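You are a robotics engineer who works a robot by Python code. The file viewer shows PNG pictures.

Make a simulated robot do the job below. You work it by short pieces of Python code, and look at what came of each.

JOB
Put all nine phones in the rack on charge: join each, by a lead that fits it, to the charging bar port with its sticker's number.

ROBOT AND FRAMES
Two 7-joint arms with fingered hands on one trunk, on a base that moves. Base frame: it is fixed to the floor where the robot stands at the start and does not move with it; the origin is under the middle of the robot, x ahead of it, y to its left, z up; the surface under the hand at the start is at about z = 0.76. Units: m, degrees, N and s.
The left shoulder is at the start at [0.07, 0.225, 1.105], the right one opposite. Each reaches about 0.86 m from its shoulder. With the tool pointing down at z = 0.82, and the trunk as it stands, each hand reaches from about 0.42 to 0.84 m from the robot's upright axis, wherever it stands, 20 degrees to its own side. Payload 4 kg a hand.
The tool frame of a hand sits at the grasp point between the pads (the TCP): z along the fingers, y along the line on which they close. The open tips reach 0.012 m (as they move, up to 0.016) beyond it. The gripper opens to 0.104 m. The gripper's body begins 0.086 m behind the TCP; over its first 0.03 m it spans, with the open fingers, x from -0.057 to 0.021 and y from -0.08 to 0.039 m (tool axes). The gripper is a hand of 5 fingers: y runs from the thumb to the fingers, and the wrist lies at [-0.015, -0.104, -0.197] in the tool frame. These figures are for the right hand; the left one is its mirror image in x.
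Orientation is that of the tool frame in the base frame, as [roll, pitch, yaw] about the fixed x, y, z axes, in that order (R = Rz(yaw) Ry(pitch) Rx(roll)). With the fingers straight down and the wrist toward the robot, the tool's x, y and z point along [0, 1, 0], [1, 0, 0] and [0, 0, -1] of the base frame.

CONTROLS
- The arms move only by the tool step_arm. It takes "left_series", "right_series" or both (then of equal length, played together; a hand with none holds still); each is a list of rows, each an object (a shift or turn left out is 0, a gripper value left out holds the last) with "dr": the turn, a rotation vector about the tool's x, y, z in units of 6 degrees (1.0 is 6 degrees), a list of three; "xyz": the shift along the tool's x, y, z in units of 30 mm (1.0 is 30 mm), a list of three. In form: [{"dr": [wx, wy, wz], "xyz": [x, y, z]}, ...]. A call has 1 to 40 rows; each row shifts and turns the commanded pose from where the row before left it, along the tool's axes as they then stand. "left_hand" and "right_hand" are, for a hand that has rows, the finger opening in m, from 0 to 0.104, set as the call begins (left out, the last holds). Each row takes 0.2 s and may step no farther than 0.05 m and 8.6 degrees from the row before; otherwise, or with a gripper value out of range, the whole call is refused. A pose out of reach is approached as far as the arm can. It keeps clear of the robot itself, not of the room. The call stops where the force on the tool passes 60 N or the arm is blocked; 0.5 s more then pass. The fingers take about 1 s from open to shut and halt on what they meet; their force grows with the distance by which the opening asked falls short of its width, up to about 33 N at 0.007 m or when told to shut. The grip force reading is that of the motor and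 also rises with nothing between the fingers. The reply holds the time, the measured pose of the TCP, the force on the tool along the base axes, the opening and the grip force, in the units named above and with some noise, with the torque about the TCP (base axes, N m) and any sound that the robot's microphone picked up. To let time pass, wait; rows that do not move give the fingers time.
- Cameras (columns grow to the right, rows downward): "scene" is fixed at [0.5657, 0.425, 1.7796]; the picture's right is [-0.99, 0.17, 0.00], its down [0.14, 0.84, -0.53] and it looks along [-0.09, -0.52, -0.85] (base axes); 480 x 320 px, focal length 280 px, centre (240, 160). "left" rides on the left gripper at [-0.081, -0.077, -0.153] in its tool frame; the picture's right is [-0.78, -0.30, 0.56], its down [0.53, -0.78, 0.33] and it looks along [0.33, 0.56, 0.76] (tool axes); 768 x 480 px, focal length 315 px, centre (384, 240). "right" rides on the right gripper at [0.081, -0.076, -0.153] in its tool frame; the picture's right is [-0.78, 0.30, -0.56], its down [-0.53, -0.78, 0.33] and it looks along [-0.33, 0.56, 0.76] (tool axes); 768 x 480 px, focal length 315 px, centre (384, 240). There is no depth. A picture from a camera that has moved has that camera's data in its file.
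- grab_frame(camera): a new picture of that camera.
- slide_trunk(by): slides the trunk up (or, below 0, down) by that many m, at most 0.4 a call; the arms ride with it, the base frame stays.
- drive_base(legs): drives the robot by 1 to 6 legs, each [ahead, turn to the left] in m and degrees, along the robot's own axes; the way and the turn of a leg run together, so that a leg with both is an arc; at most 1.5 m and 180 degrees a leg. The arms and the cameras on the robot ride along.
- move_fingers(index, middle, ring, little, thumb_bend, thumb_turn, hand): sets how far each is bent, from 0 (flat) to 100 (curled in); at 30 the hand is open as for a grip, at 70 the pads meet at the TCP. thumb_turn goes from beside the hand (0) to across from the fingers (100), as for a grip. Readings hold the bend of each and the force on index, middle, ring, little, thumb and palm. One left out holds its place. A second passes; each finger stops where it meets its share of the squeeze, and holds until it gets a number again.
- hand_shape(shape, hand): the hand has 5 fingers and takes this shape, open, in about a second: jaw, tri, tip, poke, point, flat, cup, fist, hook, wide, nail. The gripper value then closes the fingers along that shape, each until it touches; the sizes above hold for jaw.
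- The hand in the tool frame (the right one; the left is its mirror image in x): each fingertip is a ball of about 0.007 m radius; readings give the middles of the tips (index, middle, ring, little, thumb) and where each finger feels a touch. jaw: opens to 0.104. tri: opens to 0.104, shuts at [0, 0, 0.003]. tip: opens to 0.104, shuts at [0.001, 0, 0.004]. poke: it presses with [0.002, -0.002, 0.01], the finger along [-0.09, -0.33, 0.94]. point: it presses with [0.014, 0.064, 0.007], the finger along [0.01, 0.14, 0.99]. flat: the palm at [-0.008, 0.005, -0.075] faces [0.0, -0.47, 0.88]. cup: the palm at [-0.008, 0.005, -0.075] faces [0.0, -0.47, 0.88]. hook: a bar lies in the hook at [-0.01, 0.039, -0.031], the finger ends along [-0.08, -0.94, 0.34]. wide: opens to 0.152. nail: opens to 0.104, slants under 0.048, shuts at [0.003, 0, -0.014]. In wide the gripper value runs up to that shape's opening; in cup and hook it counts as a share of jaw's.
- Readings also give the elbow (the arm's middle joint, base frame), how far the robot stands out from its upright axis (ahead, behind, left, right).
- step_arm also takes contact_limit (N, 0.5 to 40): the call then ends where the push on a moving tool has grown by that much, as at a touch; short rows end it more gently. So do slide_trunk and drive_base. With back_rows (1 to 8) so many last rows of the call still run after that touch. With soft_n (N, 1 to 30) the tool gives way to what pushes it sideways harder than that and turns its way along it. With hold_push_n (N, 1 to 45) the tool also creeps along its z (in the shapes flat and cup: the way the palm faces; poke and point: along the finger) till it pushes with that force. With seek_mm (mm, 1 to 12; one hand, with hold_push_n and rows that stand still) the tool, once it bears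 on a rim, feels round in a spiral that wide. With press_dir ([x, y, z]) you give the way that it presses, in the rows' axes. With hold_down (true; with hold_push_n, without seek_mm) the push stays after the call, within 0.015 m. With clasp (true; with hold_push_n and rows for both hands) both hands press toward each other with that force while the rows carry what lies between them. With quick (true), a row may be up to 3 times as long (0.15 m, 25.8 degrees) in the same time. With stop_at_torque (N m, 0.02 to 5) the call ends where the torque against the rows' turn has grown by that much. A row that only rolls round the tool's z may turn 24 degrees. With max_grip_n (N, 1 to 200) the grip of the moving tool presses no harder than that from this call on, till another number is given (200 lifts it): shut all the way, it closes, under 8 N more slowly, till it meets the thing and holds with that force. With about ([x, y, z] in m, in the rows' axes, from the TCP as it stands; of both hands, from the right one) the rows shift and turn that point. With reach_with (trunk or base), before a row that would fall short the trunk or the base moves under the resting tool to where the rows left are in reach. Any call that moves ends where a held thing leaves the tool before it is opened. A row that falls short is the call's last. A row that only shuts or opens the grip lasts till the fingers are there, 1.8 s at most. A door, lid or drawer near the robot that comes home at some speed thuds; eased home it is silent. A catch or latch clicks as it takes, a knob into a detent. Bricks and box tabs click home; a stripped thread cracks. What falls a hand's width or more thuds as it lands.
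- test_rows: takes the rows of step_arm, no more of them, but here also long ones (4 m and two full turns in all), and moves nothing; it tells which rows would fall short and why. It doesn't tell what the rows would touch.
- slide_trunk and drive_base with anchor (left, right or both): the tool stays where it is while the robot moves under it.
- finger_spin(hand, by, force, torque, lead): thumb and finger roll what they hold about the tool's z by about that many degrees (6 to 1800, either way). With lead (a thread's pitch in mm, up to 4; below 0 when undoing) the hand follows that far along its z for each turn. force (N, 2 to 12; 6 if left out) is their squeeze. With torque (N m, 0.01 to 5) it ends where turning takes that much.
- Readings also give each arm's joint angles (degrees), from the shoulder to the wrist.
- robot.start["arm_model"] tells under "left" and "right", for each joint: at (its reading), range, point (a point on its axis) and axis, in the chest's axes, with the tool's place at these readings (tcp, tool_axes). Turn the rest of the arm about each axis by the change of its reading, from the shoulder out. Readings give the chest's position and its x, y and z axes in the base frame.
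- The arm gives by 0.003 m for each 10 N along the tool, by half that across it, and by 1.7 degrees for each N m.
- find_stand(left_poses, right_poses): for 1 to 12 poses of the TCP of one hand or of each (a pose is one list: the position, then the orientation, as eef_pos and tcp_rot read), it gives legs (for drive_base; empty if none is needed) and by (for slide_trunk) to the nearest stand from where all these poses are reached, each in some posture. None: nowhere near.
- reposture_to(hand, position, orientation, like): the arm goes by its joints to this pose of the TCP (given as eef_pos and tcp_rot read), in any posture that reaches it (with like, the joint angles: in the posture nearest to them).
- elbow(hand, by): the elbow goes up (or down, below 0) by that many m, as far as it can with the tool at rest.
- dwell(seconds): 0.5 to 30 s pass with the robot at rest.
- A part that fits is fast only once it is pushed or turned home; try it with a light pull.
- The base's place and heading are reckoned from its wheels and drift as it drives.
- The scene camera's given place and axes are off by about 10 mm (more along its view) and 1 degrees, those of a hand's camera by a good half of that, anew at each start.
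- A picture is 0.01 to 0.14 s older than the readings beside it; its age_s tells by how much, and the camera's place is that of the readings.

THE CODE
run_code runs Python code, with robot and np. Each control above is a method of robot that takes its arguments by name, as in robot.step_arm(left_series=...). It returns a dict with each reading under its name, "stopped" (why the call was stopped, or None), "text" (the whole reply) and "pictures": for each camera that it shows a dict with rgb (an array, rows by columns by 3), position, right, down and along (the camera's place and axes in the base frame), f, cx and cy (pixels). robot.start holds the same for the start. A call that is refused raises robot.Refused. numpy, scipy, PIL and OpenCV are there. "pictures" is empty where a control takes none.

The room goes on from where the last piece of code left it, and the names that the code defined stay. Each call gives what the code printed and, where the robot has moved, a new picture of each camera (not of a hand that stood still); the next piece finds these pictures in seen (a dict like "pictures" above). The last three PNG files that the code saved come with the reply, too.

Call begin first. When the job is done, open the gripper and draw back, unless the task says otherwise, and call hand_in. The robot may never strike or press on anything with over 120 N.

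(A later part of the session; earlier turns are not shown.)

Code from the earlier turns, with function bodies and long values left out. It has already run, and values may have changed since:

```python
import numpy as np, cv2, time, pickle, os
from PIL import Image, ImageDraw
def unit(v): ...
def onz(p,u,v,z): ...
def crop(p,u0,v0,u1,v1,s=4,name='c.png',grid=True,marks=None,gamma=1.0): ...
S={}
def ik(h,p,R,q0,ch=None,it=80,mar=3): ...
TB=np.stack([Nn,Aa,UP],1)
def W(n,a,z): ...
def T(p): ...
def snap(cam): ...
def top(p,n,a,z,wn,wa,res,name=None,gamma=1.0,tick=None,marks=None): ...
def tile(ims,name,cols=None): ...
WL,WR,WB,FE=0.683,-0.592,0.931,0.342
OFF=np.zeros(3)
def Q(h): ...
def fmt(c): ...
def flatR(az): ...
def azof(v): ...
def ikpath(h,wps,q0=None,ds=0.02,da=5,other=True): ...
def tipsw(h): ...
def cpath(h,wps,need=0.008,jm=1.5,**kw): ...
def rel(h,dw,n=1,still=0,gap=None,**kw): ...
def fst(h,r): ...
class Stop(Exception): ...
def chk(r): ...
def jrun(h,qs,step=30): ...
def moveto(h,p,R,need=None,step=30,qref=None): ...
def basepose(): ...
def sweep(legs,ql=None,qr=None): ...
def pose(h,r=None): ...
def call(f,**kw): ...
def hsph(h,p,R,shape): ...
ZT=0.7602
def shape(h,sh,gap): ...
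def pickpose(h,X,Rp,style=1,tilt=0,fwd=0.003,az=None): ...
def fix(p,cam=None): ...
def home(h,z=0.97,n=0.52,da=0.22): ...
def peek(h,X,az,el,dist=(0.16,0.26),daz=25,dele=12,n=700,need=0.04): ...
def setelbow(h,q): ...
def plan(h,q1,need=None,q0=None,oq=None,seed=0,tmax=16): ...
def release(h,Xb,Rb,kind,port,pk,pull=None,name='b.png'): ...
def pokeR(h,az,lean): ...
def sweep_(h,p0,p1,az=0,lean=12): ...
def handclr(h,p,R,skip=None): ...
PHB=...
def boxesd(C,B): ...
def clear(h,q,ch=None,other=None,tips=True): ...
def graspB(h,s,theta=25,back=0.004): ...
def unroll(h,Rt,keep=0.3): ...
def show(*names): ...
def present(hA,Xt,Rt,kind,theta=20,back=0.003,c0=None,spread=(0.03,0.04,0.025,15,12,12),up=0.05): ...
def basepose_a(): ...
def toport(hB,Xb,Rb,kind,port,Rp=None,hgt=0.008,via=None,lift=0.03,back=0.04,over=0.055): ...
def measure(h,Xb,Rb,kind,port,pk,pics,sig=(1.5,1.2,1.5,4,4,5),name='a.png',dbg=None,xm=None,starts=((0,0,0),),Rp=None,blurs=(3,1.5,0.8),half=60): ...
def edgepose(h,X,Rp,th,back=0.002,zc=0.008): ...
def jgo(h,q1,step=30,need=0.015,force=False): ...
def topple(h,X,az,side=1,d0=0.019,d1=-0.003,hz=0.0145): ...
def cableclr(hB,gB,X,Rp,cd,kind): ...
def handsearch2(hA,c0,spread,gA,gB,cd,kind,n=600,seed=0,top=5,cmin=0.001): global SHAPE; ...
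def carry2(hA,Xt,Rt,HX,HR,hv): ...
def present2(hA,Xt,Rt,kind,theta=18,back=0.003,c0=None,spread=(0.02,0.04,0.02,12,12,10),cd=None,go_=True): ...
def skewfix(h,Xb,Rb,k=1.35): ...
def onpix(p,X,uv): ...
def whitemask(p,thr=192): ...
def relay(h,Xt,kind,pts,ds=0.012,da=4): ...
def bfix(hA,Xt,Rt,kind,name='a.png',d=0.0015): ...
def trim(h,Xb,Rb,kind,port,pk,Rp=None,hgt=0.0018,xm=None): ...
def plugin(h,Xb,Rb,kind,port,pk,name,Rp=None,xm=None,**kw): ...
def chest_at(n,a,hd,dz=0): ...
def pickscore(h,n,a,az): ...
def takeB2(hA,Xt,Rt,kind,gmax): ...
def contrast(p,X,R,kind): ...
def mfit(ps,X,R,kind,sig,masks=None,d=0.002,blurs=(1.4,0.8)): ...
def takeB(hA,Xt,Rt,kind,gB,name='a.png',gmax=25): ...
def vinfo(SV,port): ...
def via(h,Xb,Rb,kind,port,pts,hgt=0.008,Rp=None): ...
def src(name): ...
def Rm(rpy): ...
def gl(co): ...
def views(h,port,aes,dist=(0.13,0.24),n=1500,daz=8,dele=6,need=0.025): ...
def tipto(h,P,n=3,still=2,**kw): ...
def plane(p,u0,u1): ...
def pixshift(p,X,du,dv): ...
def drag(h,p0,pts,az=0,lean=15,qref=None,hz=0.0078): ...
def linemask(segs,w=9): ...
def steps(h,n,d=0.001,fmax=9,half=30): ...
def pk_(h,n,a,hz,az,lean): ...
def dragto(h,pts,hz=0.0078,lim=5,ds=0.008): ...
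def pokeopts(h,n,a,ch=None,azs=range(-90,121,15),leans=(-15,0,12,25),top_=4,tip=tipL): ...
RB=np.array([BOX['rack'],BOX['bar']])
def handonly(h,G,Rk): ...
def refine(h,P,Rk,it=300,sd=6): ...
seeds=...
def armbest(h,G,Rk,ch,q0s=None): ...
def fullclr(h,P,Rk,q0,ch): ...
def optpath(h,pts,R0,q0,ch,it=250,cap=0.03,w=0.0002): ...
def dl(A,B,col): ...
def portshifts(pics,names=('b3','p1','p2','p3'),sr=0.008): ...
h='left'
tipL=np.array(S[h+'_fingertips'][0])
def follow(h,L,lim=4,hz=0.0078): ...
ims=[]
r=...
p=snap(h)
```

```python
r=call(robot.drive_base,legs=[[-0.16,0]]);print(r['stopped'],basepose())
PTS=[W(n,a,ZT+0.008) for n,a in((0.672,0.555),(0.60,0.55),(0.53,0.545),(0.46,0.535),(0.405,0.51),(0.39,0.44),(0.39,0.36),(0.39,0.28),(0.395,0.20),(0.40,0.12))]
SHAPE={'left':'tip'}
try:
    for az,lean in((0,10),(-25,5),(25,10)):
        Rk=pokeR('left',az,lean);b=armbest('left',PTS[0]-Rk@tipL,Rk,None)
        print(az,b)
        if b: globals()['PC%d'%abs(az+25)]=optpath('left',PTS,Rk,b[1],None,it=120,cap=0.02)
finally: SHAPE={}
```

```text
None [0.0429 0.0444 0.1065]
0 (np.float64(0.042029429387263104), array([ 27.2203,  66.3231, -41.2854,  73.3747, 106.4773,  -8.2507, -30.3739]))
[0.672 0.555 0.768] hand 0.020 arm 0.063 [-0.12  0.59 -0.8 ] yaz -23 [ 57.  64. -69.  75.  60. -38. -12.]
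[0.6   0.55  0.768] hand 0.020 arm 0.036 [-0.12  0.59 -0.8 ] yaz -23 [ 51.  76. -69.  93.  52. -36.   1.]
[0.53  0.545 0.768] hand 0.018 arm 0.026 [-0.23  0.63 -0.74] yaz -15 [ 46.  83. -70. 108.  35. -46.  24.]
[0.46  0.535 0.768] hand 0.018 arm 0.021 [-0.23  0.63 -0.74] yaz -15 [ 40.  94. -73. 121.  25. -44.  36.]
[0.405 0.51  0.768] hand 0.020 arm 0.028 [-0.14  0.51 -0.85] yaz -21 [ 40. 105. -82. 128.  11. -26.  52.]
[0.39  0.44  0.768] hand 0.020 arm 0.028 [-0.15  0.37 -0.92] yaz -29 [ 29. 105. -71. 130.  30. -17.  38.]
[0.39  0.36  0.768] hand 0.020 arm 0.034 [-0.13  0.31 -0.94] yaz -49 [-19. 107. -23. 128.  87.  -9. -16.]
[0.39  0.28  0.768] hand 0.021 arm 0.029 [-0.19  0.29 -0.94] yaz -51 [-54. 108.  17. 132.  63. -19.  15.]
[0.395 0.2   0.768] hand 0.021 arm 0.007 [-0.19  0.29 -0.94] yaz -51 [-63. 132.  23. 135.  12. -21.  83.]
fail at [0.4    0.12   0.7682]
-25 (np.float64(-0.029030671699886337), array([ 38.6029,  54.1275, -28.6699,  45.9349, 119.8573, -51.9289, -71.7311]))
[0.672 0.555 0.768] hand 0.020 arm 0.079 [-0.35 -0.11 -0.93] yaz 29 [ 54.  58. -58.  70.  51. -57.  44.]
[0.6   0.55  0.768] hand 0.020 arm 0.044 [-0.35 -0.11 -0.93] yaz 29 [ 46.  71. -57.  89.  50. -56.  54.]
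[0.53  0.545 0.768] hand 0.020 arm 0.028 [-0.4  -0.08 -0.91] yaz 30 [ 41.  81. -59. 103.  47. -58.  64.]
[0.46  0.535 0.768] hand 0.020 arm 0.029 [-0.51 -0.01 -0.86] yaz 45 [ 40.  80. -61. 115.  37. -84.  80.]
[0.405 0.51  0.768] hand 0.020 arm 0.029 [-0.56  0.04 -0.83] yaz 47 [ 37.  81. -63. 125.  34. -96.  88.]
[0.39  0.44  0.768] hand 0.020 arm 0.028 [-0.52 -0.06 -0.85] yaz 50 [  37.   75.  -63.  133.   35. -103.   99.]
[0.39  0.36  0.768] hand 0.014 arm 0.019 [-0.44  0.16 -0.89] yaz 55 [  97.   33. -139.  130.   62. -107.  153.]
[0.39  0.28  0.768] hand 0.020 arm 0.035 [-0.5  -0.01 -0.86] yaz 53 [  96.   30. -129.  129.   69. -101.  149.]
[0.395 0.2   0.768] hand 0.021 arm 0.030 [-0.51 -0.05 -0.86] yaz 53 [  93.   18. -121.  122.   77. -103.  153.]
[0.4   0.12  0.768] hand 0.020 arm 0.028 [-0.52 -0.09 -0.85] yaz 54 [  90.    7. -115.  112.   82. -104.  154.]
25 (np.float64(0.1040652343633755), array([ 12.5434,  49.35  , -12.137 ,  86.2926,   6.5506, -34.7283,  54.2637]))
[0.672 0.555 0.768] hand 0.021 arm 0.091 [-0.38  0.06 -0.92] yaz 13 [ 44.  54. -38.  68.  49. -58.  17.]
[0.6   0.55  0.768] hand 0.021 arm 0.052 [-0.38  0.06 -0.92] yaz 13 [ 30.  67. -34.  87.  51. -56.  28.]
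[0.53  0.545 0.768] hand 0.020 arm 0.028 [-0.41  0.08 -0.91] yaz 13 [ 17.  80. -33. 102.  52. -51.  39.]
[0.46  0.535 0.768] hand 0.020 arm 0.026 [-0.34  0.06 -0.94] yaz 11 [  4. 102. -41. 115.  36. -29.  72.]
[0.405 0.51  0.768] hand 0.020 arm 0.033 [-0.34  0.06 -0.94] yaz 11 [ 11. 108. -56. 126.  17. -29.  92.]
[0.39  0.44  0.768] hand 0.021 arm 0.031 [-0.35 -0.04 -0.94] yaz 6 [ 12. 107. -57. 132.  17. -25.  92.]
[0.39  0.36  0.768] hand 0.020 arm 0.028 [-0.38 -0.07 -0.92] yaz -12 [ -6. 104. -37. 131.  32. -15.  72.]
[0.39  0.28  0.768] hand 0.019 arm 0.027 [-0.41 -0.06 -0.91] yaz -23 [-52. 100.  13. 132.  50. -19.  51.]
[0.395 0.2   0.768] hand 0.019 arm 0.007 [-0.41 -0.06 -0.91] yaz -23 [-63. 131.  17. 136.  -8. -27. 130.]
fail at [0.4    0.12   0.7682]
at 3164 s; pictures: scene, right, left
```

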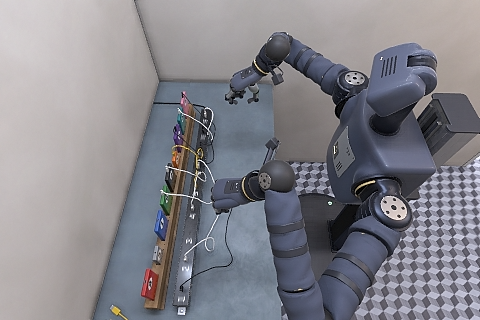

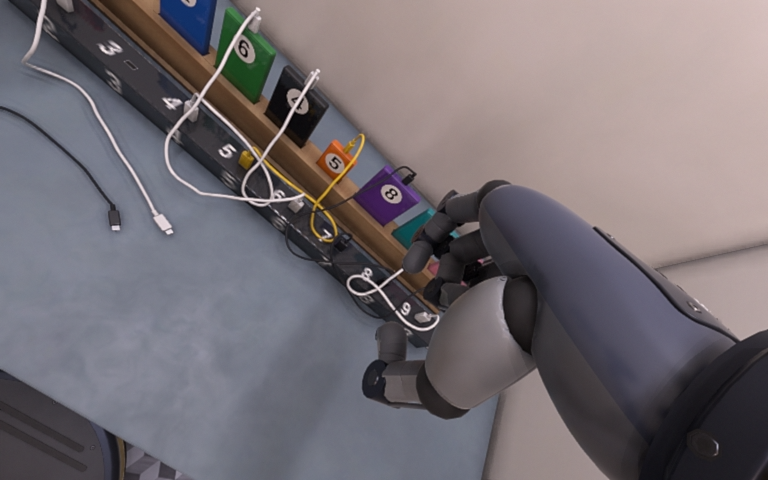

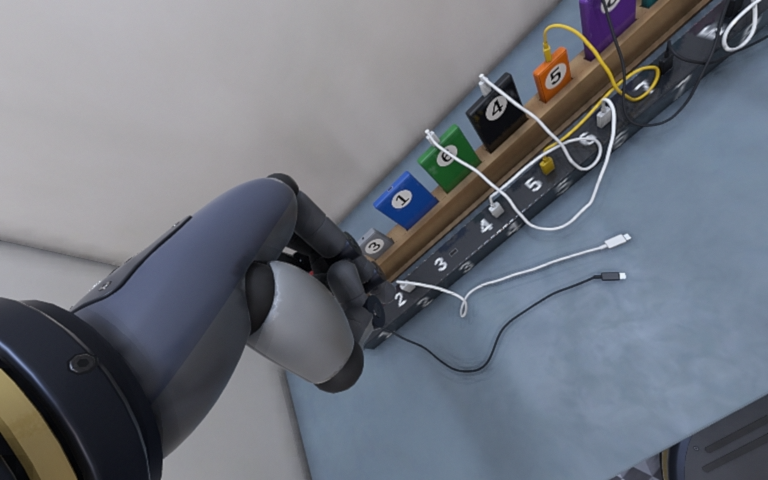

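```python
PTS=[W(n,a,ZT+0.008) for n,a in((0.672,0.555),(0.60,0.55),(0.53,0.545),(0.46,0.535),(0.405,0.51),(0.39,0.44),(0.39,0.36),(0.39,0.28),(0.395,0.20),(0.40,0.12),(0.405,0.04),(0.41,-0.04),(0.415,-0.12))]
ch=chest_at(-0.075,0.044,0,0.0)
SHAPE={'left':'tip'}
try:
    Rk=pokeR('left',15,15);b=armbest('left',PTS[0]-Rk@tipL,Rk,ch);print(b)
    PC=optpath('left',PTS,Rk,b[1],ch,it=150,cap=0.02)
finally: SHAPE={}
```

```text
(np.float64(0.09374469486325458), array([ 40.1522,  41.4835, -29.1428,  51.0551,  37.5196, -12.2965,  17.431 ]))
[0.672 0.555 0.768] hand 0.020 arm 0.073 [-0.31  0.49 -0.81] yaz -1 [ 65.  32. -49.  31.  35. -45.  -6.]
[0.6   0.55  0.768] hand 0.020 arm 0.117 [-0.31  0.49 -0.81] yaz -1 [ 51.  48. -48.  65.  32. -55.   9.]
[0.53  0.545 0.768] hand 0.020 arm 0.075 [-0.31  0.49 -0.81] yaz -1 [ 41.  60. -46.  85.  32. -58.  19.]
[0.46  0.535 0.768] hand 0.020 arm 0.045 [-0.31  0.49 -0.81] yaz -1 [ 31.  71. -45. 102.  30. -59.  30.]
[0.405 0.51  0.768] hand 0.020 arm 0.032 [-0.31  0.49 -0.81] yaz -1 [ 23.  78. -45. 115.  26. -61.  42.]
[0.39  0.44  0.768] hand 0.020 arm 0.045 [-0.31  0.49 -0.81] yaz -1 [ 24.  71. -46. 123.  20. -74.  46.]
[0.39  0.36  0.768] hand 0.020 arm 0.044 [-0.31  0.49 -0.81] yaz -1 [ 28.  57. -49. 126.  13. -90.  45.]
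[0.39  0.28  0.768] hand 0.020 arm 0.032 [-0.31  0.49 -0.81] yaz -1 [  33.   42.  -55.  125.    6. -102.   45.]
[0.395 0.2   0.768] hand 0.020 arm 0.032 [-0.27  0.42 -0.87] yaz -5 [  34.   33.  -57.  123.    6. -102.   46.]
[0.4   0.12  0.768] hand 0.020 arm 0.031 [-0.25  0.39 -0.89] yaz -9 [  37.   22.  -61.  118.    4. -103.   46.]
[0.405 0.04  0.768] hand 0.020 arm 0.032 [-0.26  0.35 -0.9 ] yaz -11 [  39.   10.  -63.  109.    4. -102.   48.]
[ 0.41  -0.04   0.768] hand 0.020 arm 0.033 [-0.26  0.35 -0.9 ] yaz -11 [  42.   -2.  -66.   96.    1. -102.   50.]
[ 0.415 -0.12   0.768] hand 0.020 arm 0.029 [-0.24  0.3  -0.92] yaz -17 [ 44. -12. -67.  84.   3. -93.  49.]
at 3164 s; pictures: none, as the robot has not moved
```

```python
print(sweep([(-0.118,0)]))
r=call(robot.drive_base,legs=[[-0.118,0]]);print(r['stopped'],basepose())
h='left';tipL=np.array(S[h+'_fingertips'][0])
P0,R0_,q0_=PC[0]
try:
    G=P0-R0_@tipL
    q,ok=ik(h,G+[0,0,0.08],R0_,q0_);print(ok,q.round(),fmt(clear(h,q,other=Q('right'))))
    jrun(h,plan(h,q));print(Q(h).round(),fmt(clear(h,Q(h))))
    p=snap(h);top(p,0.70,0.53,ZT+0.002,0.26,0.26,0.0004,'a.png',0.8,marks=[(0.672,0.555)])
except Stop as e: print('STOP',e)
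```

```text
({'table': 0.285, 'bar': 0.315, 'rack': 0.326, 'phones': 0.287, 'wall': 0.096, 'body': 0.163, 'soft': 0.191, 'basewall': 0.366, 'basefront': 0.042}, array([-0.075,  0.044,  0.   ]), np.float64(0.1))
None [-0.0798  0.046   0.3065]
True [ 70.  35. -49.  39.  35. -54.  -7.] {'table': 0.082, 'bar': 0.092, 'rack': 0.072, 'phones': 0.058, 'wall': 0.097, 'body': 0.275, 'other': 0.383, 'soft': 0.074}
[ 70.  35. -51.  38.  37. -53.  -6.] {'table': 0.076, 'bar': 0.088, 'rack': 0.07, 'phones': 0.06, 'wall': 0.096, 'body': 0.276, 'soft': 0.068}
at 3176 s; pictures: scene, right, left, a.png
```

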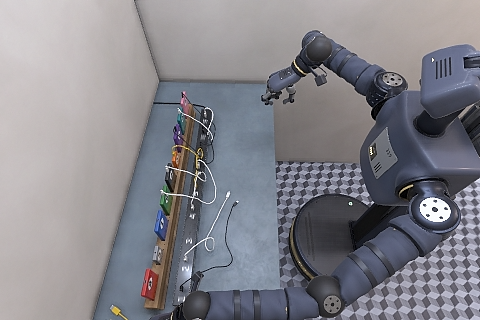

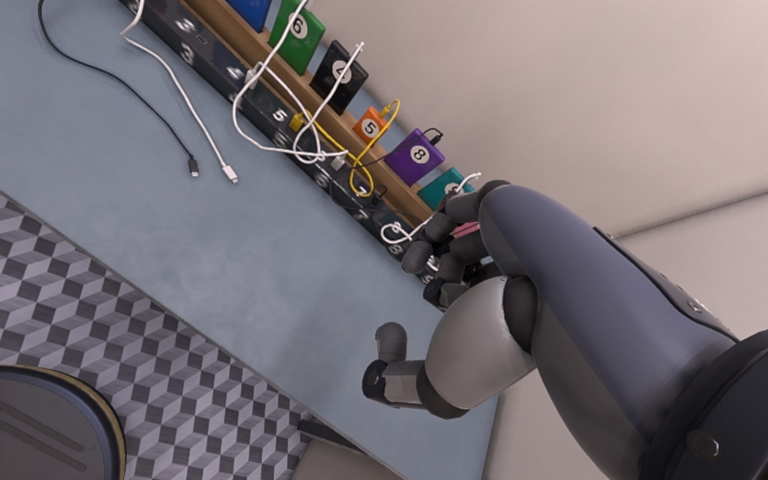

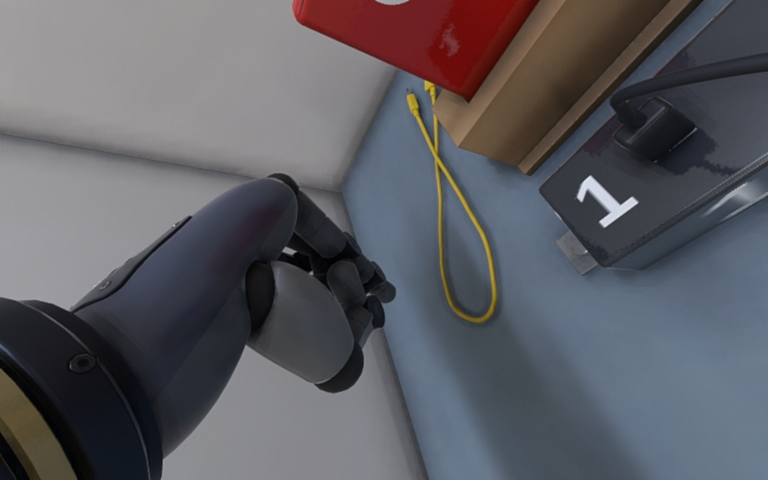

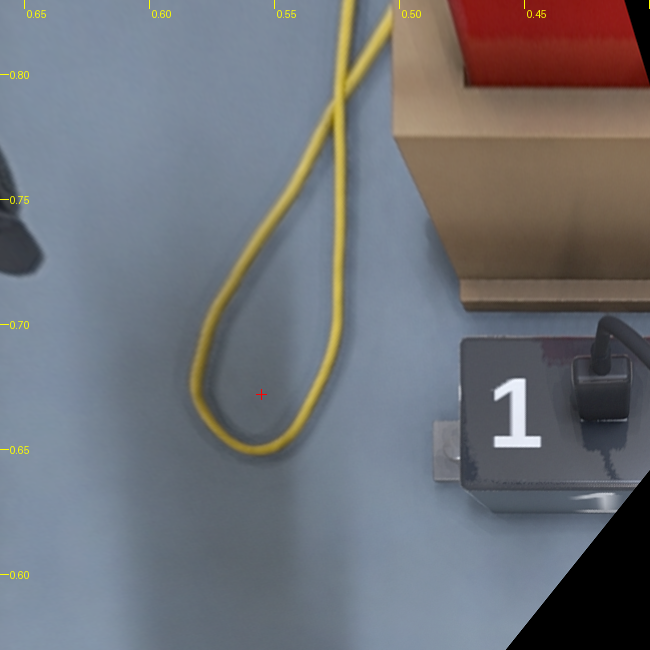

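```python
SB=np.array([((0.60,0.39,0.76),(0.68,0.44,0.875)),((0.55,0.34,0.76),(0.62,0.42,0.85)),((0.55,0.25,0.76),(0.68,0.35,0.875)),((0.55,-0.06,0.76),(0.74,0.16,0.9))])
def handonly(h,G,Rk):
    C,r=hsph(h,G,Rk,'tip');Ct=C@TB-OFF;k=np.ones(len(r),bool);k[[0,1,4,5,17,18]]=False
    return min((WB-Ct[:,0]-r).min(),(WL-Ct[:,1]-r).min(),(boxesd(Ct,PHB)-r).min(),(boxesd(Ct,RB)-r)[k].min(),(Ct[:,2]-ZT-r)[k].min()+0.015,(boxesd(Ct,SB)-r).min())
SHAPE={'left':'tip'}
try:
    outs=[]
    for az in(-30,-15,0,15):
        for lean in(5,15,25):
            Rk=pokeR('left',az,lean);G=PTS[0]-Rk@tipL;s=handonly(h,G,Rk);b=armbest('left',G,Rk,None,[Q(h),seeds[0]])
            if b: outs.append((min(s,b[0]),az,lean,s,b[0],Rk,b[1]));print(az,lean,'%.3f %.3f'%(s,b[0]),b[1].round())
    o=max(outs,key=lambda o:o[0]-0.0002*o[2])
    PC=optpath('left',PTS,o[5],o[6],None,it=150,cap=0.025,w=0.0004)
finally: SHAPE={}
```

```text
0 5 0.030 0.044 [ 54.  37. -25.  28.  88. -32. -50.]
0 15 0.020 0.042 [ 48.  37. -22.  32. 110. -26. -70.]
0 25 0.008 0.041 [ 62.  44. -95.  29.  52.  30.  47.]
15 5 0.027 0.091 [ 47.  39. -29.  45.  46. -25.   6.]
15 15 0.011 0.095 [ 42.  40. -30.  49.  38. -11.  17.]
15 25 0.008 0.097 [ 36.  37. -23.  48.  15.   1.  32.]
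[0.672 0.555 0.768] hand 0.036 arm 0.061 [-0.02 -0.05 -1.  ] yaz 10 [ 57.  38. -35.  31.  74. -31. -20.]
[0.6   0.55  0.768] hand 0.036 arm 0.066 [-0.02 -0.05 -1.  ] yaz 10 [ 39.  54. -37.  63.  64. -30.   8.]
[0.53  0.545 0.768] hand 0.036 arm 0.053 [-0.02 -0.05 -1.  ] yaz 10 [ 24.  66. -33.  82.  56. -26.  26.]
[0.46  0.535 0.768] hand 0.033 arm 0.035 [ 0.05 -0.03 -1.  ] yaz 13 [ -8.  74. -13.  99.  24. -22.  62.]
[0.405 0.51  0.768] hand 0.033 arm 0.035 [ 0.05 -0.03 -1.  ] yaz 13 [-36.  73.  11. 111.  11. -25.  73.]
[0.39  0.44  0.768] hand 0.033 arm 0.049 [ 0.05 -0.03 -1.  ] yaz 13 [-29.  66.   3. 122.   5. -37.  73.]
[0.39  0.36  0.768] hand 0.033 arm 0.038 [ 0.05 -0.03 -1.  ] yaz 13 [-13.  58. -15. 129.  -2. -52.  71.]
[0.39  0.28  0.768] hand 0.033 arm 0.031 [ 0.05 -0.03 -1.  ] yaz 13 [ -3.  45. -27. 132. -10. -65.  66.]
[0.395 0.2   0.768] hand 0.033 arm 0.036 [ 0.05 -0.03 -1.  ] yaz 13 [  5.  31. -38. 129. -19. -75.  63.]
[0.4   0.12  0.768] hand 0.033 arm 0.052 [ 0.05 -0.03 -1.  ] yaz 13 [ 10.  18. -47. 123. -28. -81.  61.]
[0.405 0.04  0.768] hand 0.033 arm 0.071 [ 0.05 -0.03 -1.  ] yaz 13 [ 14.   5. -53. 114. -35. -85.  62.]
[ 0.41  -0.04   0.768] hand 0.033 arm 0.042 [ 0.05 -0.03 -1.  ] yaz 13 [ 17.  -6. -58. 101. -40. -86.  65.]
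[ 0.415 -0.12   0.768] hand 0.026 arm 0.036 [ 0.13 -0.16 -0.98] yaz 5 [ 19.  -8. -62.  93. -40. -71.  73.]
at 3176 s; pictures: none, as the robot has not moved
```

```python
P0,R0_,q0_=PC[0]
try:
    G=P0-R0_@tipL
    chk(cpath(h,[(G+[0,0,0.08],R0_)],da=4,still=1));print(Q(h).round(),fmt(clear(h,Q(h))))
    r=cpath(h,[(G+[0,0,0.015],R0_)],ds=0.012,still=2,contact_limit=3,need=0.003);print(Q(h).round(),fmt(clear(h,Q(h))))
    if r['stopped']: raise Stop('touch')
    r=tipto(h,W(0.672,0.555,ZT+0.008),8,1,contact_limit=2.5);fst(h,r)
    follow(h,PC[1:3],hz=0.008)
    i0=Image.fromarray(snap(h)['rgb']);i0.save('a.png')
    follow(h,PC[3:4],hz=0.008)
except Stop as e: print('STOP',e)
```

```text
[ 58.  43. -32.  44.  63. -41.  -6.] {'table': 0.075, 'bar': 0.089, 'rack': 0.086, 'phones': 0.107, 'wall': 0.056, 'body': 0.286, 'soft': 0.102}
[ 55.  38. -30.  36.  67. -34. -16.] {'table': 0.011, 'bar': 0.067, 'rack': 0.08, 'phones': 0.107, 'wall': 0.058, 'body': 0.272, 'soft': 0.05}
  tips [[-0.0018, 0.0, 0.0025], [-0.0055, -0.0024, -0.0404]] touch [] ff [0.0, 0.1, 0.0, 0.0, 0.0, 0.0] grip 0.0 gap 0.0001 h [ 8.1 48.4] F [-0.5 -0.1 -0.6] 
   {'table': 0.022, 'bar': 0.067, 'rack': 0.082, 'phones': 0.113, 'wall': 0.059, 'body': 0.274, 'other': 0.414, 'jm': 40.6} [ 19.  62. -23.  82.  55. -30.  20.]
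  tips [[-0.0016, 0.0008, 0.0024], [-0.0055, -0.0024, -0.0404]] touch [] ff [0.0, 0.1, 0.0, 0.0, 0.0, 0.1] grip 0.1 gap 0.0001 h [ 8.4 48.4] F [ 0.1 -0.2  1.4] 
   [0.5309 0.545  0.7686] [ 19.  62. -23.  82.  55. -30.  21.] {'table': -0.004, 'bar': 0.104, 'rack': 0.159, 'phones': 0.197, 'wall': 0.064, 'body': 0.323, 'soft': 0.112}
   {'table': 0.017, 'bar': 0.119, 'rack': 0.176, 'phones': 0.214, 'wall': 0.051, 'body': 0.325, 'other': 0.466, 'jm': 45.145} [-10.  66.  -3.  99.  33. -26.  44.]
  tips [[-0.0024, 0.0, 0.0024], [-0.0055, -0.0024, -0.0404]] touch [] ff [0.0, 0.0, 0.0, 0.0, 0.0, 0.0] grip 0.0 gap 0.0001 h [ 8.8 47.7] F [ 0.3 -1.6  2.3] 
   [0.4587 0.5336 0.769 ] [-12.  66.  -2.  99.  34. -26.  44.] {'table': -0.007, 'bar': 0.158, 'rack': 0.223, 'phones': 0.26, 'wall': 0.051, 'body': 0.327, 'soft': 0.138}
at 3196 s; pictures: scene, left, a.png
```

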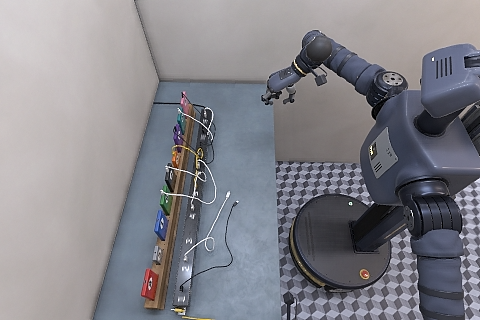

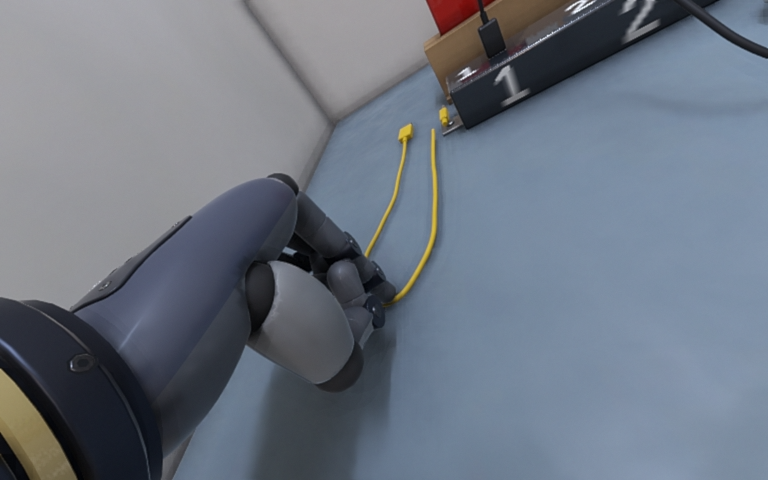

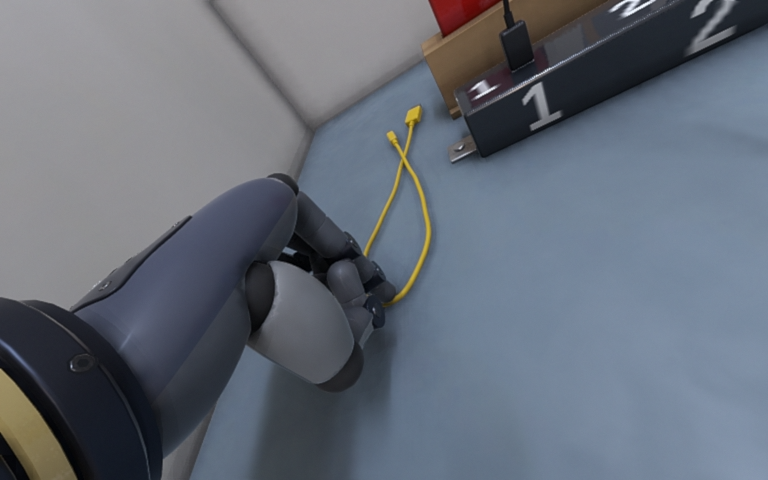

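```python
i0=crop(snap(h),340,60,520,240,4,None,gamma=0.8)
chk(rel(h,W(0.004,0,0.015),3,0));chk(rel(h,W(0.02,0,0.05),3,1))
ims=[i0]
for k in range(2):
    r=call(robot.dwell,seconds=1);p=snap(h);ims.append(crop(p,360,60,540,240,4,None,gamma=0.8))
tile(ims,'a.png',3);top(p,0.58,0.52,ZT+0.002,0.32,0.28,0.0004,'b.png',0.8)
```

```text
at 3204 s; pictures: scene, left, b.png
```

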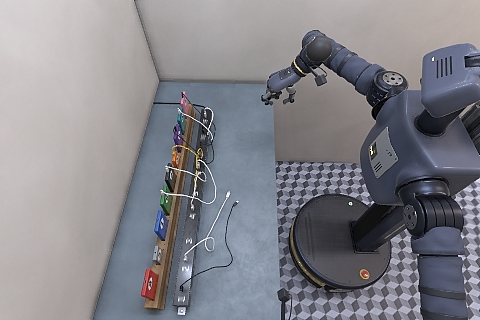

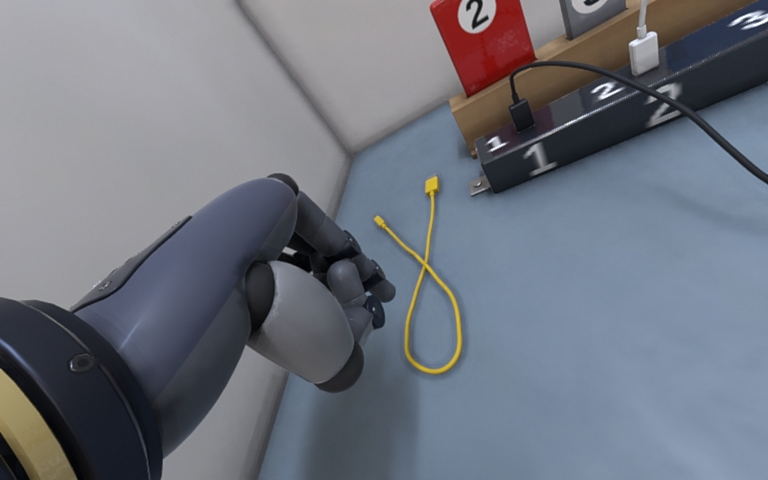

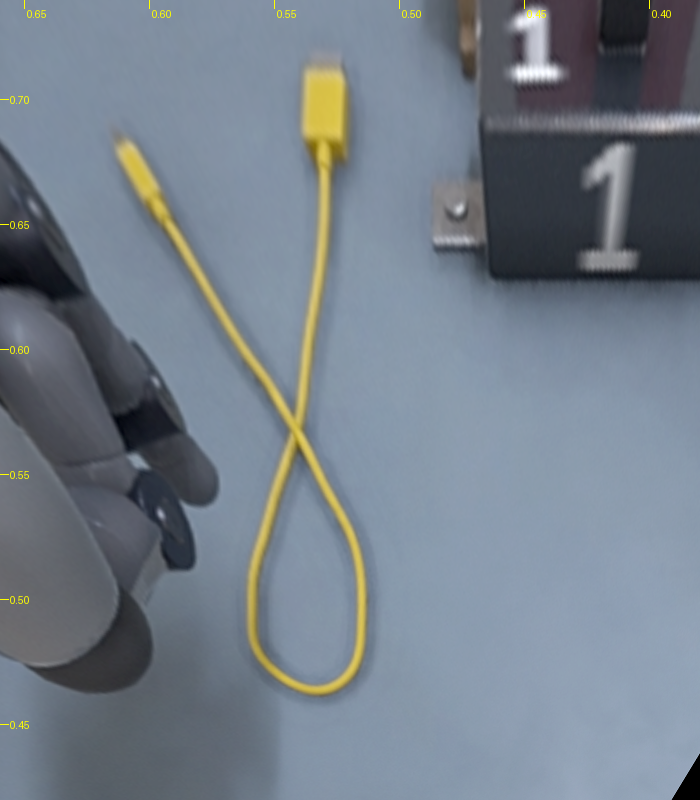

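```python
def stroke(h,pts,Rk,hz=0.008,name='a.png',view=None):
    tp=np.array(S[h+'_fingertips'][0]);G=lambda p,z:W(p[0],p[1],ZT+z)-Rk@tp
    chk(cpath(h,[(G(pts[0],0.045),Rk),(G(pts[0],0.02),Rk)],ds=0.02,da=4,still=1,need=0.003))
    r=tipto(h,W(pts[0][0],pts[0][1],ZT+hz),5,1,contact_limit=2.5)
    if r['stopped'] and tipsw(h)[0][2]-ZT>0.0095: fst(h,r);chk(rel(h,[0,0,0.03],2,1));raise Stop('touch')
    wps=[(G(p,hz),Rk) for p in pts[1:]];qs,m=ikpath(h,wps);print('  ',fmt(m),qs[-1].round())
    if m['wall']<0.02: raise Stop('wall')
    back=unit(wps[-1][0]-(wps[-2][0] if len(wps)>1 else G(pts[0],hz)))
    wps+=[(wps[-1][0]-back*0.004+[0,0,0.012],Rk),(wps[-1][0]-back*0.004+[0,0,0.06],Rk)]
    r=chk(cpath(h,wps,need=0.003,ds=0.012,da=3,still=2));fst(h,r);call(robot.dwell,seconds=1)
    p=snap(h);c=view or (pts[-1][0]+0.06,pts[-1][1]+0.06);top(p,c[0],c[1],ZT+0.002,0.34,0.36,0.0004,name,0.8);return p
Rk=PC[4][1]
try:
    p=stroke(h,[(0.483,0.535),(0.43,0.525),(0.405,0.49),(0.40,0.44)],Rk)
except Stop as e: print('STOP',e)
```

```text
{'table': 0.017, 'bar': 0.156, 'rack': 0.22, 'phones': 0.257, 'wall': 0.049, 'body': 0.253, 'other': 0.477, 'jm': 23.265} [-24.  54.   7. 121.  16. -40.  51.]
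  tips [[-0.003, 0.0007, 0.0034], [-0.0055, -0.0024, -0.0404]] touch [] ff [0.0, 0.1, 0.0, 0.0, 0.0, 0.0] grip 0.0 gap 0.0001 h [ 67.6 107.2] F [ 0.4 -0.2  0.3]
at 3214 s; pictures: scene, left, a.png
```

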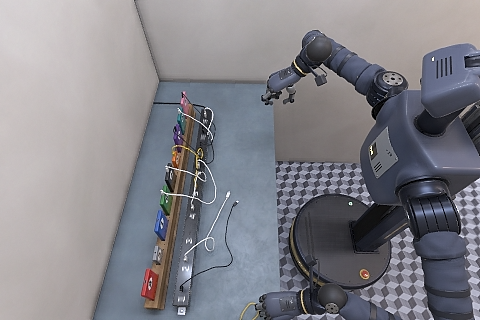

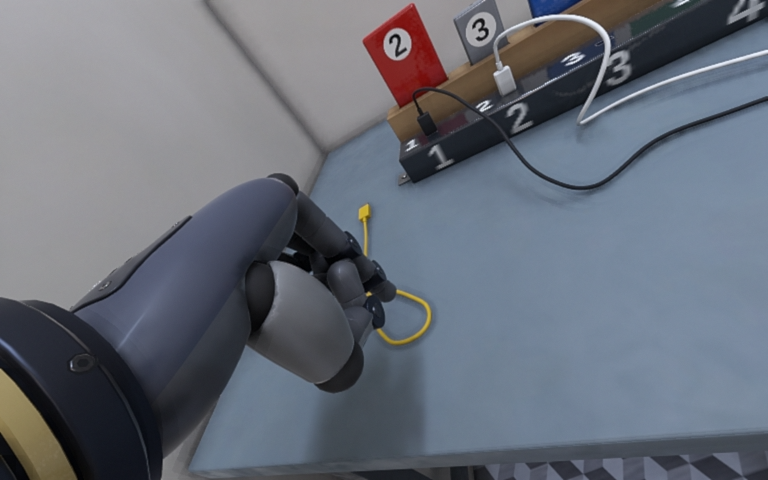

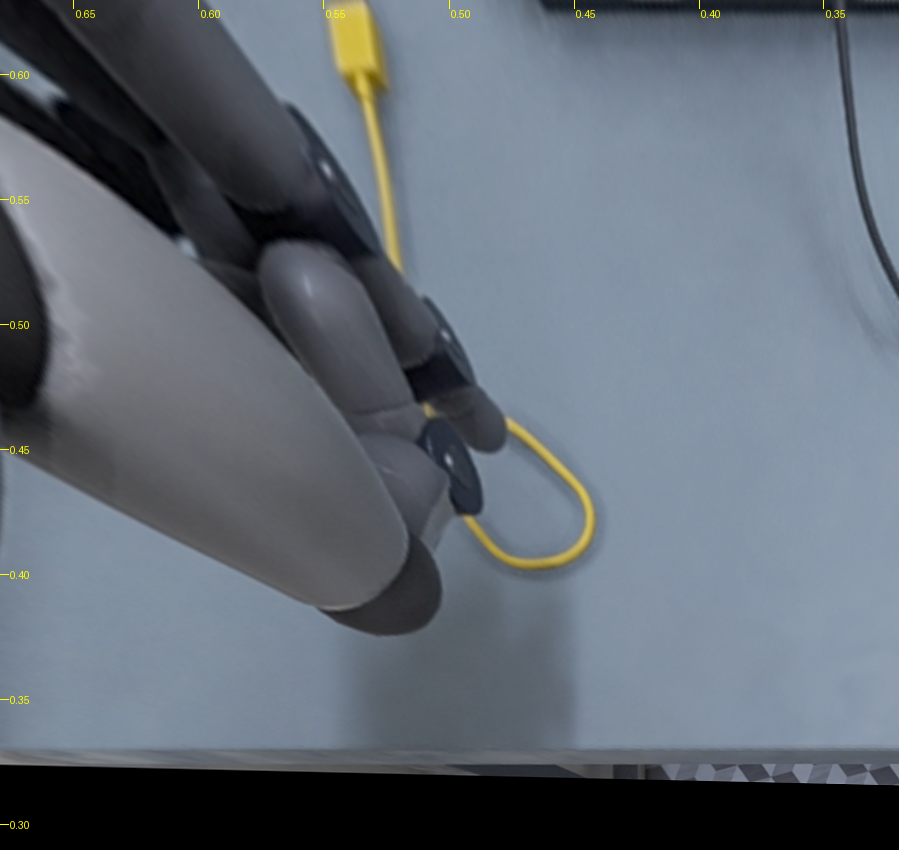

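```python
try:
    p=stroke(h,[(0.427,0.466),(0.41,0.41),(0.405,0.32),(0.405,0.24)],Rk,view=(0.46,0.34))
    Image.fromarray(snap('scene')['rgb'][200:320,170:290]).resize((720,720),Image.LANCZOS).save('b.png')
except Stop as e: print('STOP',e)
```

```text
{'table': 0.018, 'bar': 0.183, 'rack': 0.252, 'phones': 0.285, 'wall': 0.078, 'body': 0.105, 'other': 0.313, 'jm': 14.551} [ -3.  27. -23. 129. -13. -67.  50.]
  tips [[-0.0023, -0.0003, 0.0033], [-0.0055, -0.0024, -0.0404]] touch [] ff [0.0, 0.0, 0.1, 0.1, 0.0, 0.0] grip 0.0 gap 0.0001 h [ 68.9 108.9] F [-0.8 -0.4  0.3]
at 3231 s; pictures: scene, left, a.png, b.png
```

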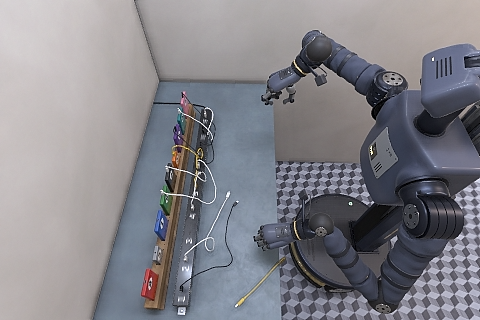

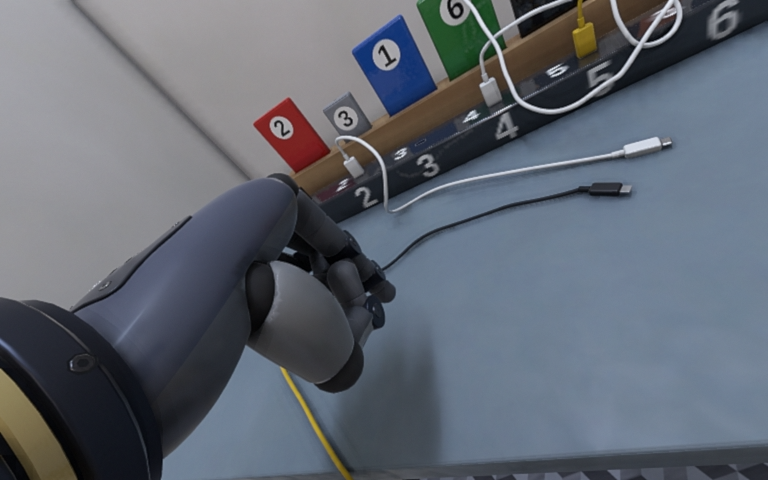

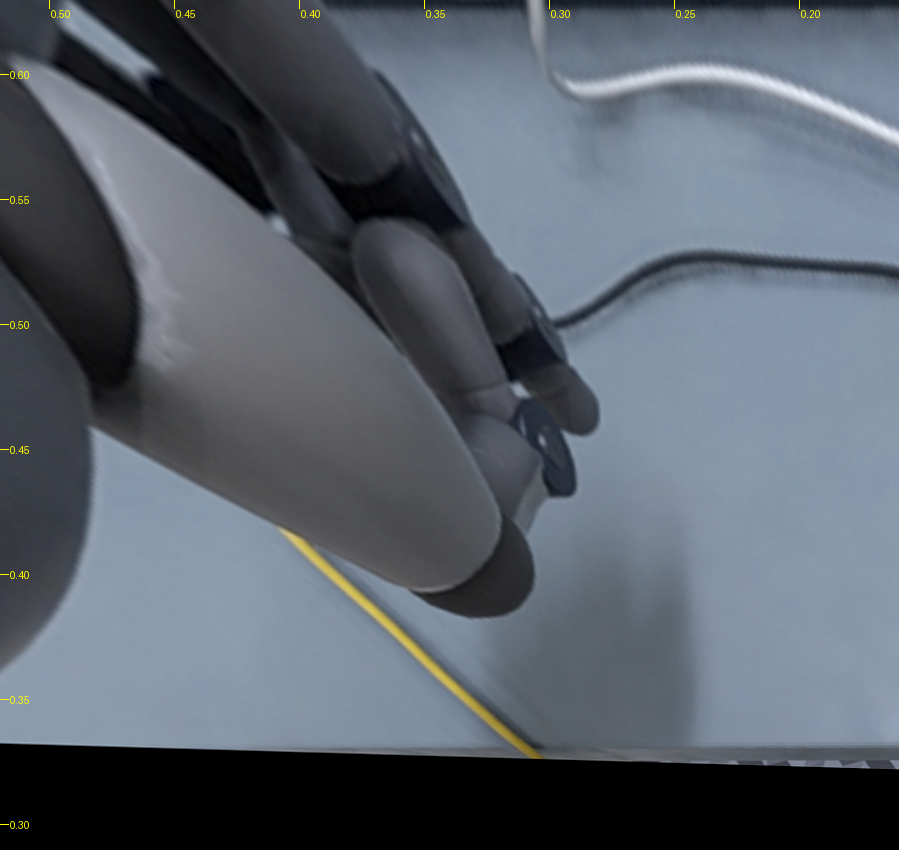

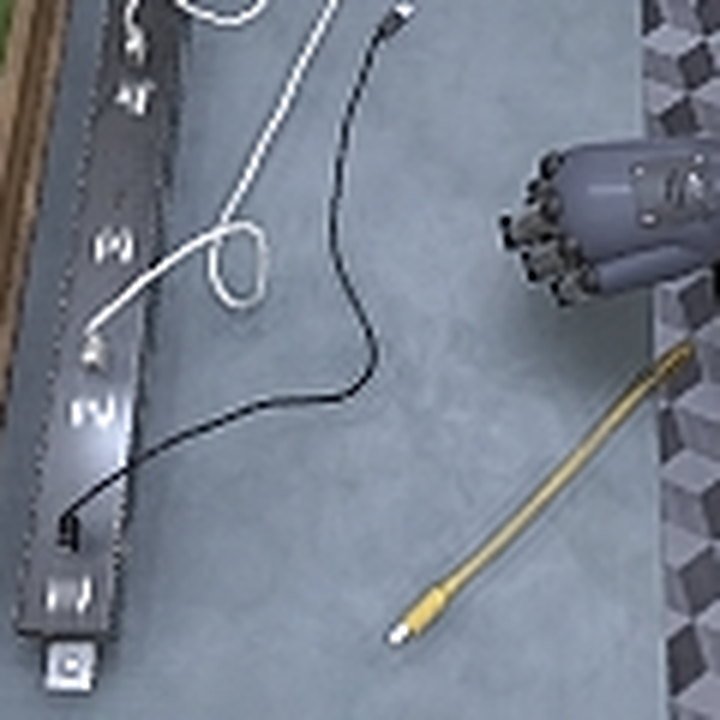

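```python
ps=snap('scene');crop(ps,215,235,315,320,10,'a.png',gamma=0.8)
try:
    p=peek('right',W(0.36,0.34,0.70),-125,30,dist=(0.33,0.5),daz=20,dele=12,n=2000,need=0.05)
    Image.fromarray(p['rgb']).resize((1536,960),Image.LANCZOS).save('b.png')
except Stop as e: print('STOP',e)
```

```text
at 3240 s; pictures: scene, right, a.png, b.png
```

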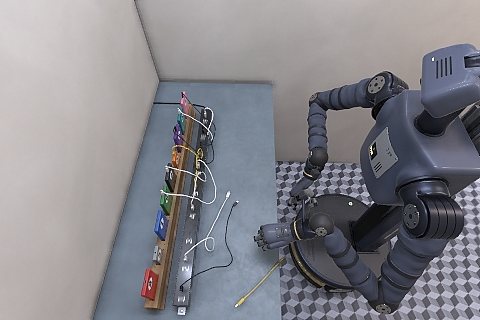

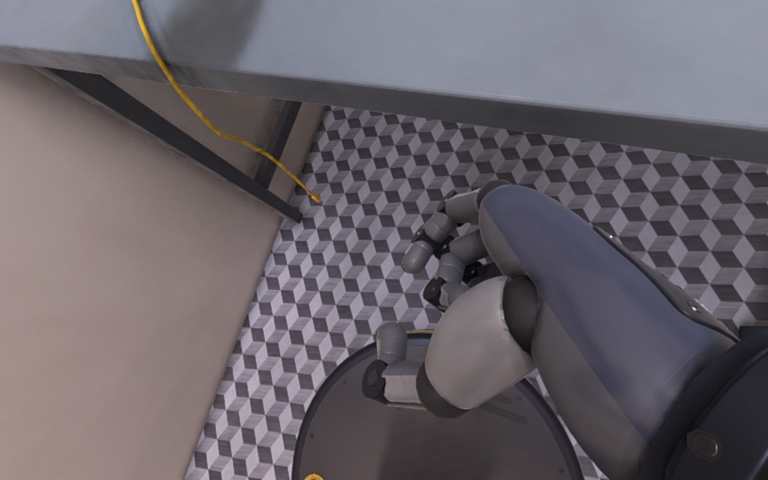

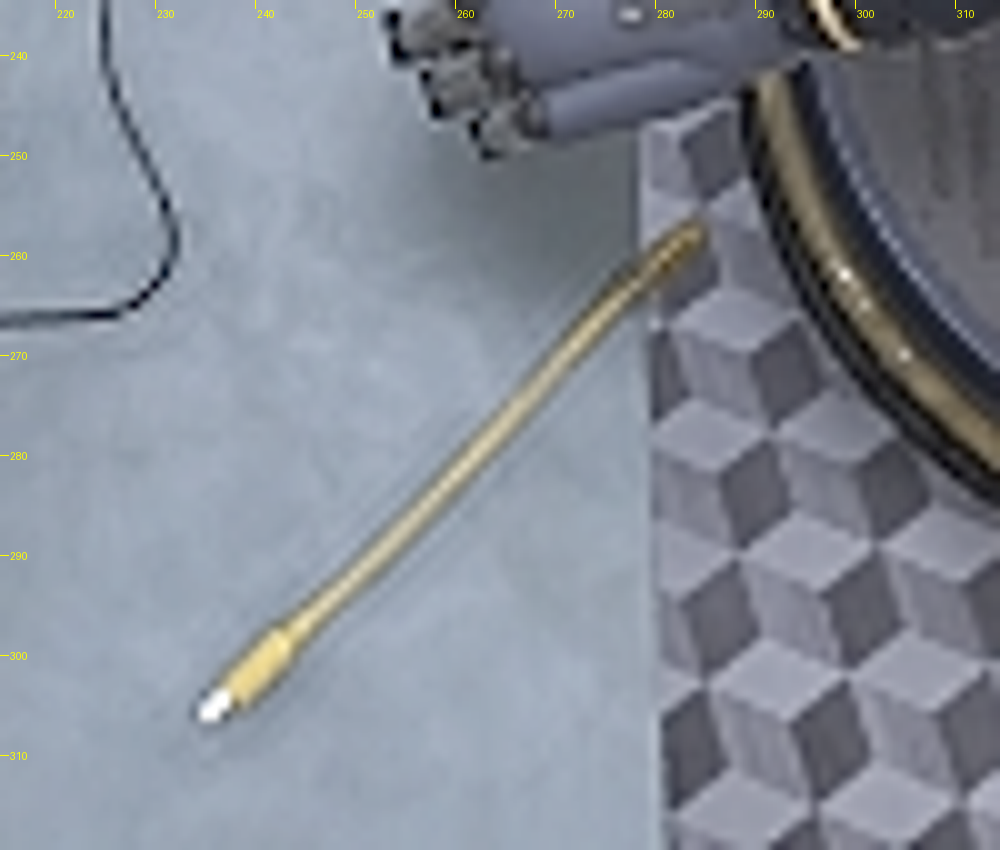

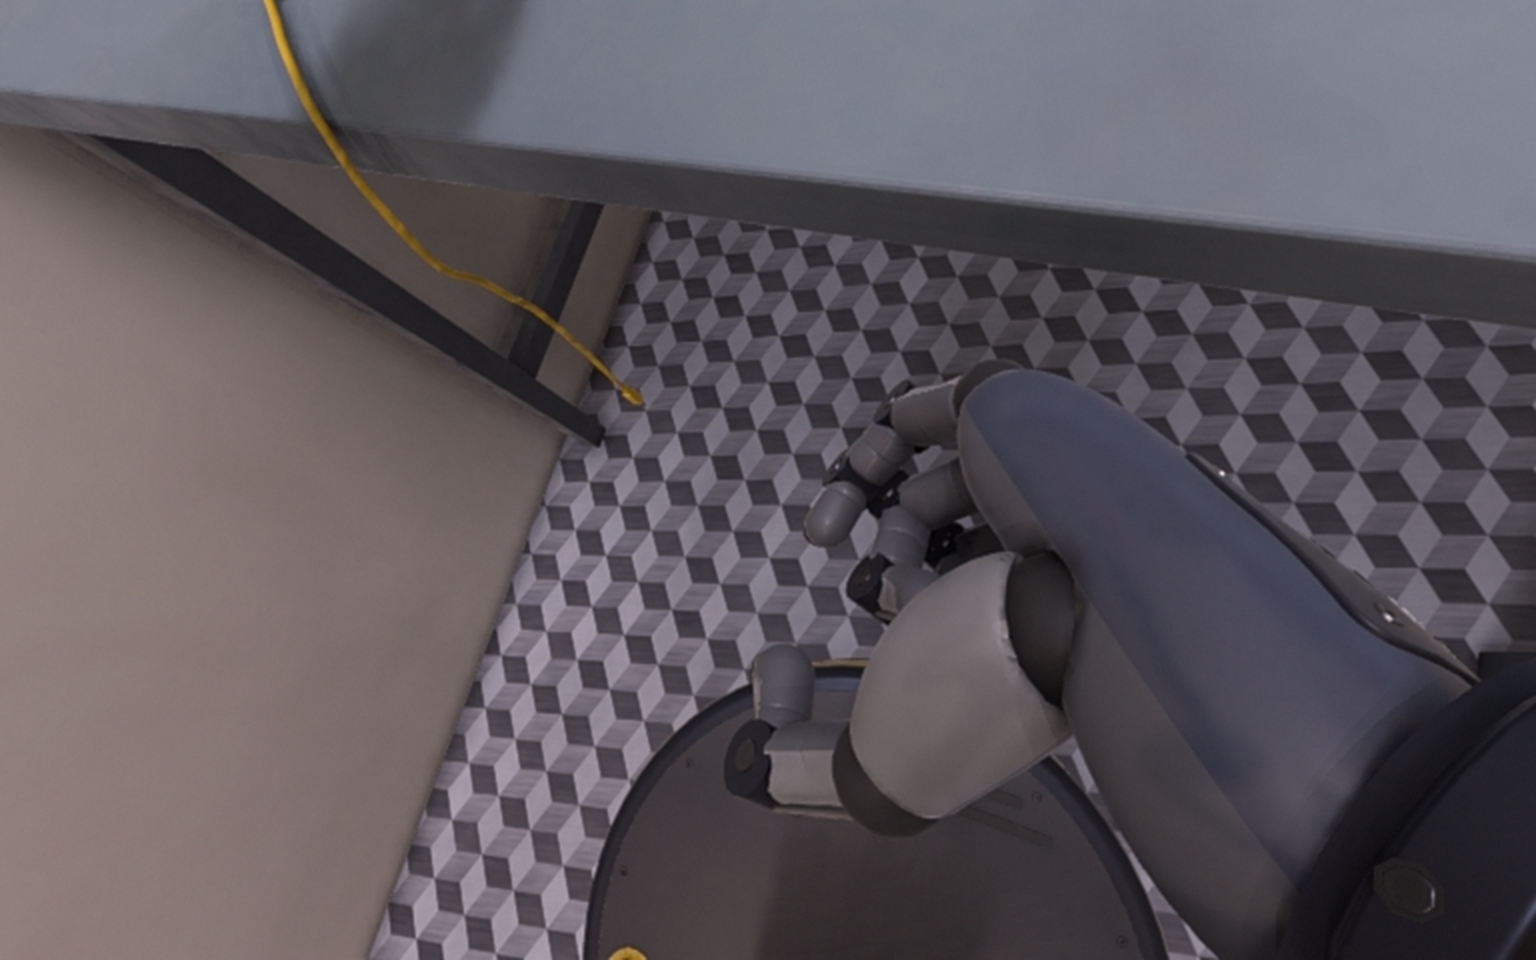

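```python
ps=fix(snap('scene'));A_=onz(ps,240.3,301.3,ZT+0.012);B_=onz(ps,235.5,305.3,ZT+0.012);print(T(A_),azof(B_-A_))
print(src('edgepose')[1])
for az in(35,45,55): print(az,pickscore('left',T(A_)[0],T(A_)[1],az))
try:
    home('right',1.05,n=0.42,da=0.2)
except Stop as e: print('STOP',e)
```

```text
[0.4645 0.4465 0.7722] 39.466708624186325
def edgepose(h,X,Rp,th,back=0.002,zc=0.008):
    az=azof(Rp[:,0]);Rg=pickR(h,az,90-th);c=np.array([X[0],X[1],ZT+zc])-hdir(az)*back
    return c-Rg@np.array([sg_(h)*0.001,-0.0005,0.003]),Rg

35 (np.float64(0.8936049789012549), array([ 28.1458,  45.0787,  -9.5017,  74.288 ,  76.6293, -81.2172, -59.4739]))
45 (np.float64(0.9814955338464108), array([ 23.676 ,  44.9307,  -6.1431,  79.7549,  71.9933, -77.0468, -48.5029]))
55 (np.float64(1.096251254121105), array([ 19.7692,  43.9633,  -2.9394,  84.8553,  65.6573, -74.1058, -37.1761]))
at 3248 s; pictures: scene, right
```

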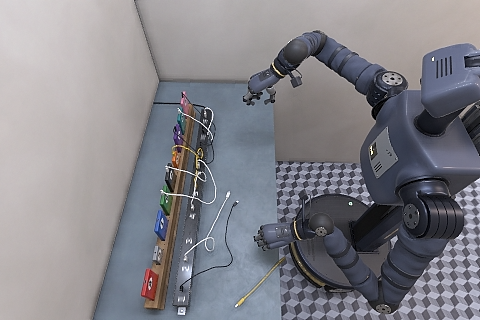

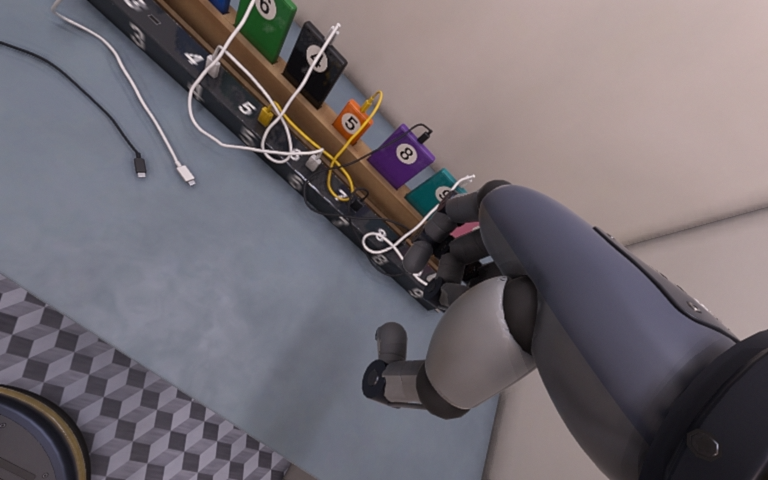

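```python
h='left'
try:
    chk(rel(h,W(0.0,0,0.06),3,1));shape(h,'nail',0.022)
    X=W(0.465,0.447,ZT+0.008);G,Rg=pickpose(h,X,flatR(40),1,0,0.002)
    sc,q=pickscore('left',0.465,0.447,40)
    moveto(h,G+[0,0,0.10],Rg,qref=q,need={'table':0.09});print(Q(h).round(),fmt(clear(h,Q(h))))
    p=snap(h);crop(p,380,260,500,380,8,'a.png',gamma=0.8)
except Stop as e: print('STOP',e)
```

```text
[ 33.  50.  -8.  84.  78. -87. -45.] {'table': 0.102, 'bar': 0.149, 'rack': 0.195, 'phones': 0.211, 'wall': 0.094, 'body': 0.293, 'soft': 0.077}
at 3259 s; pictures: scene, left, a.png
```

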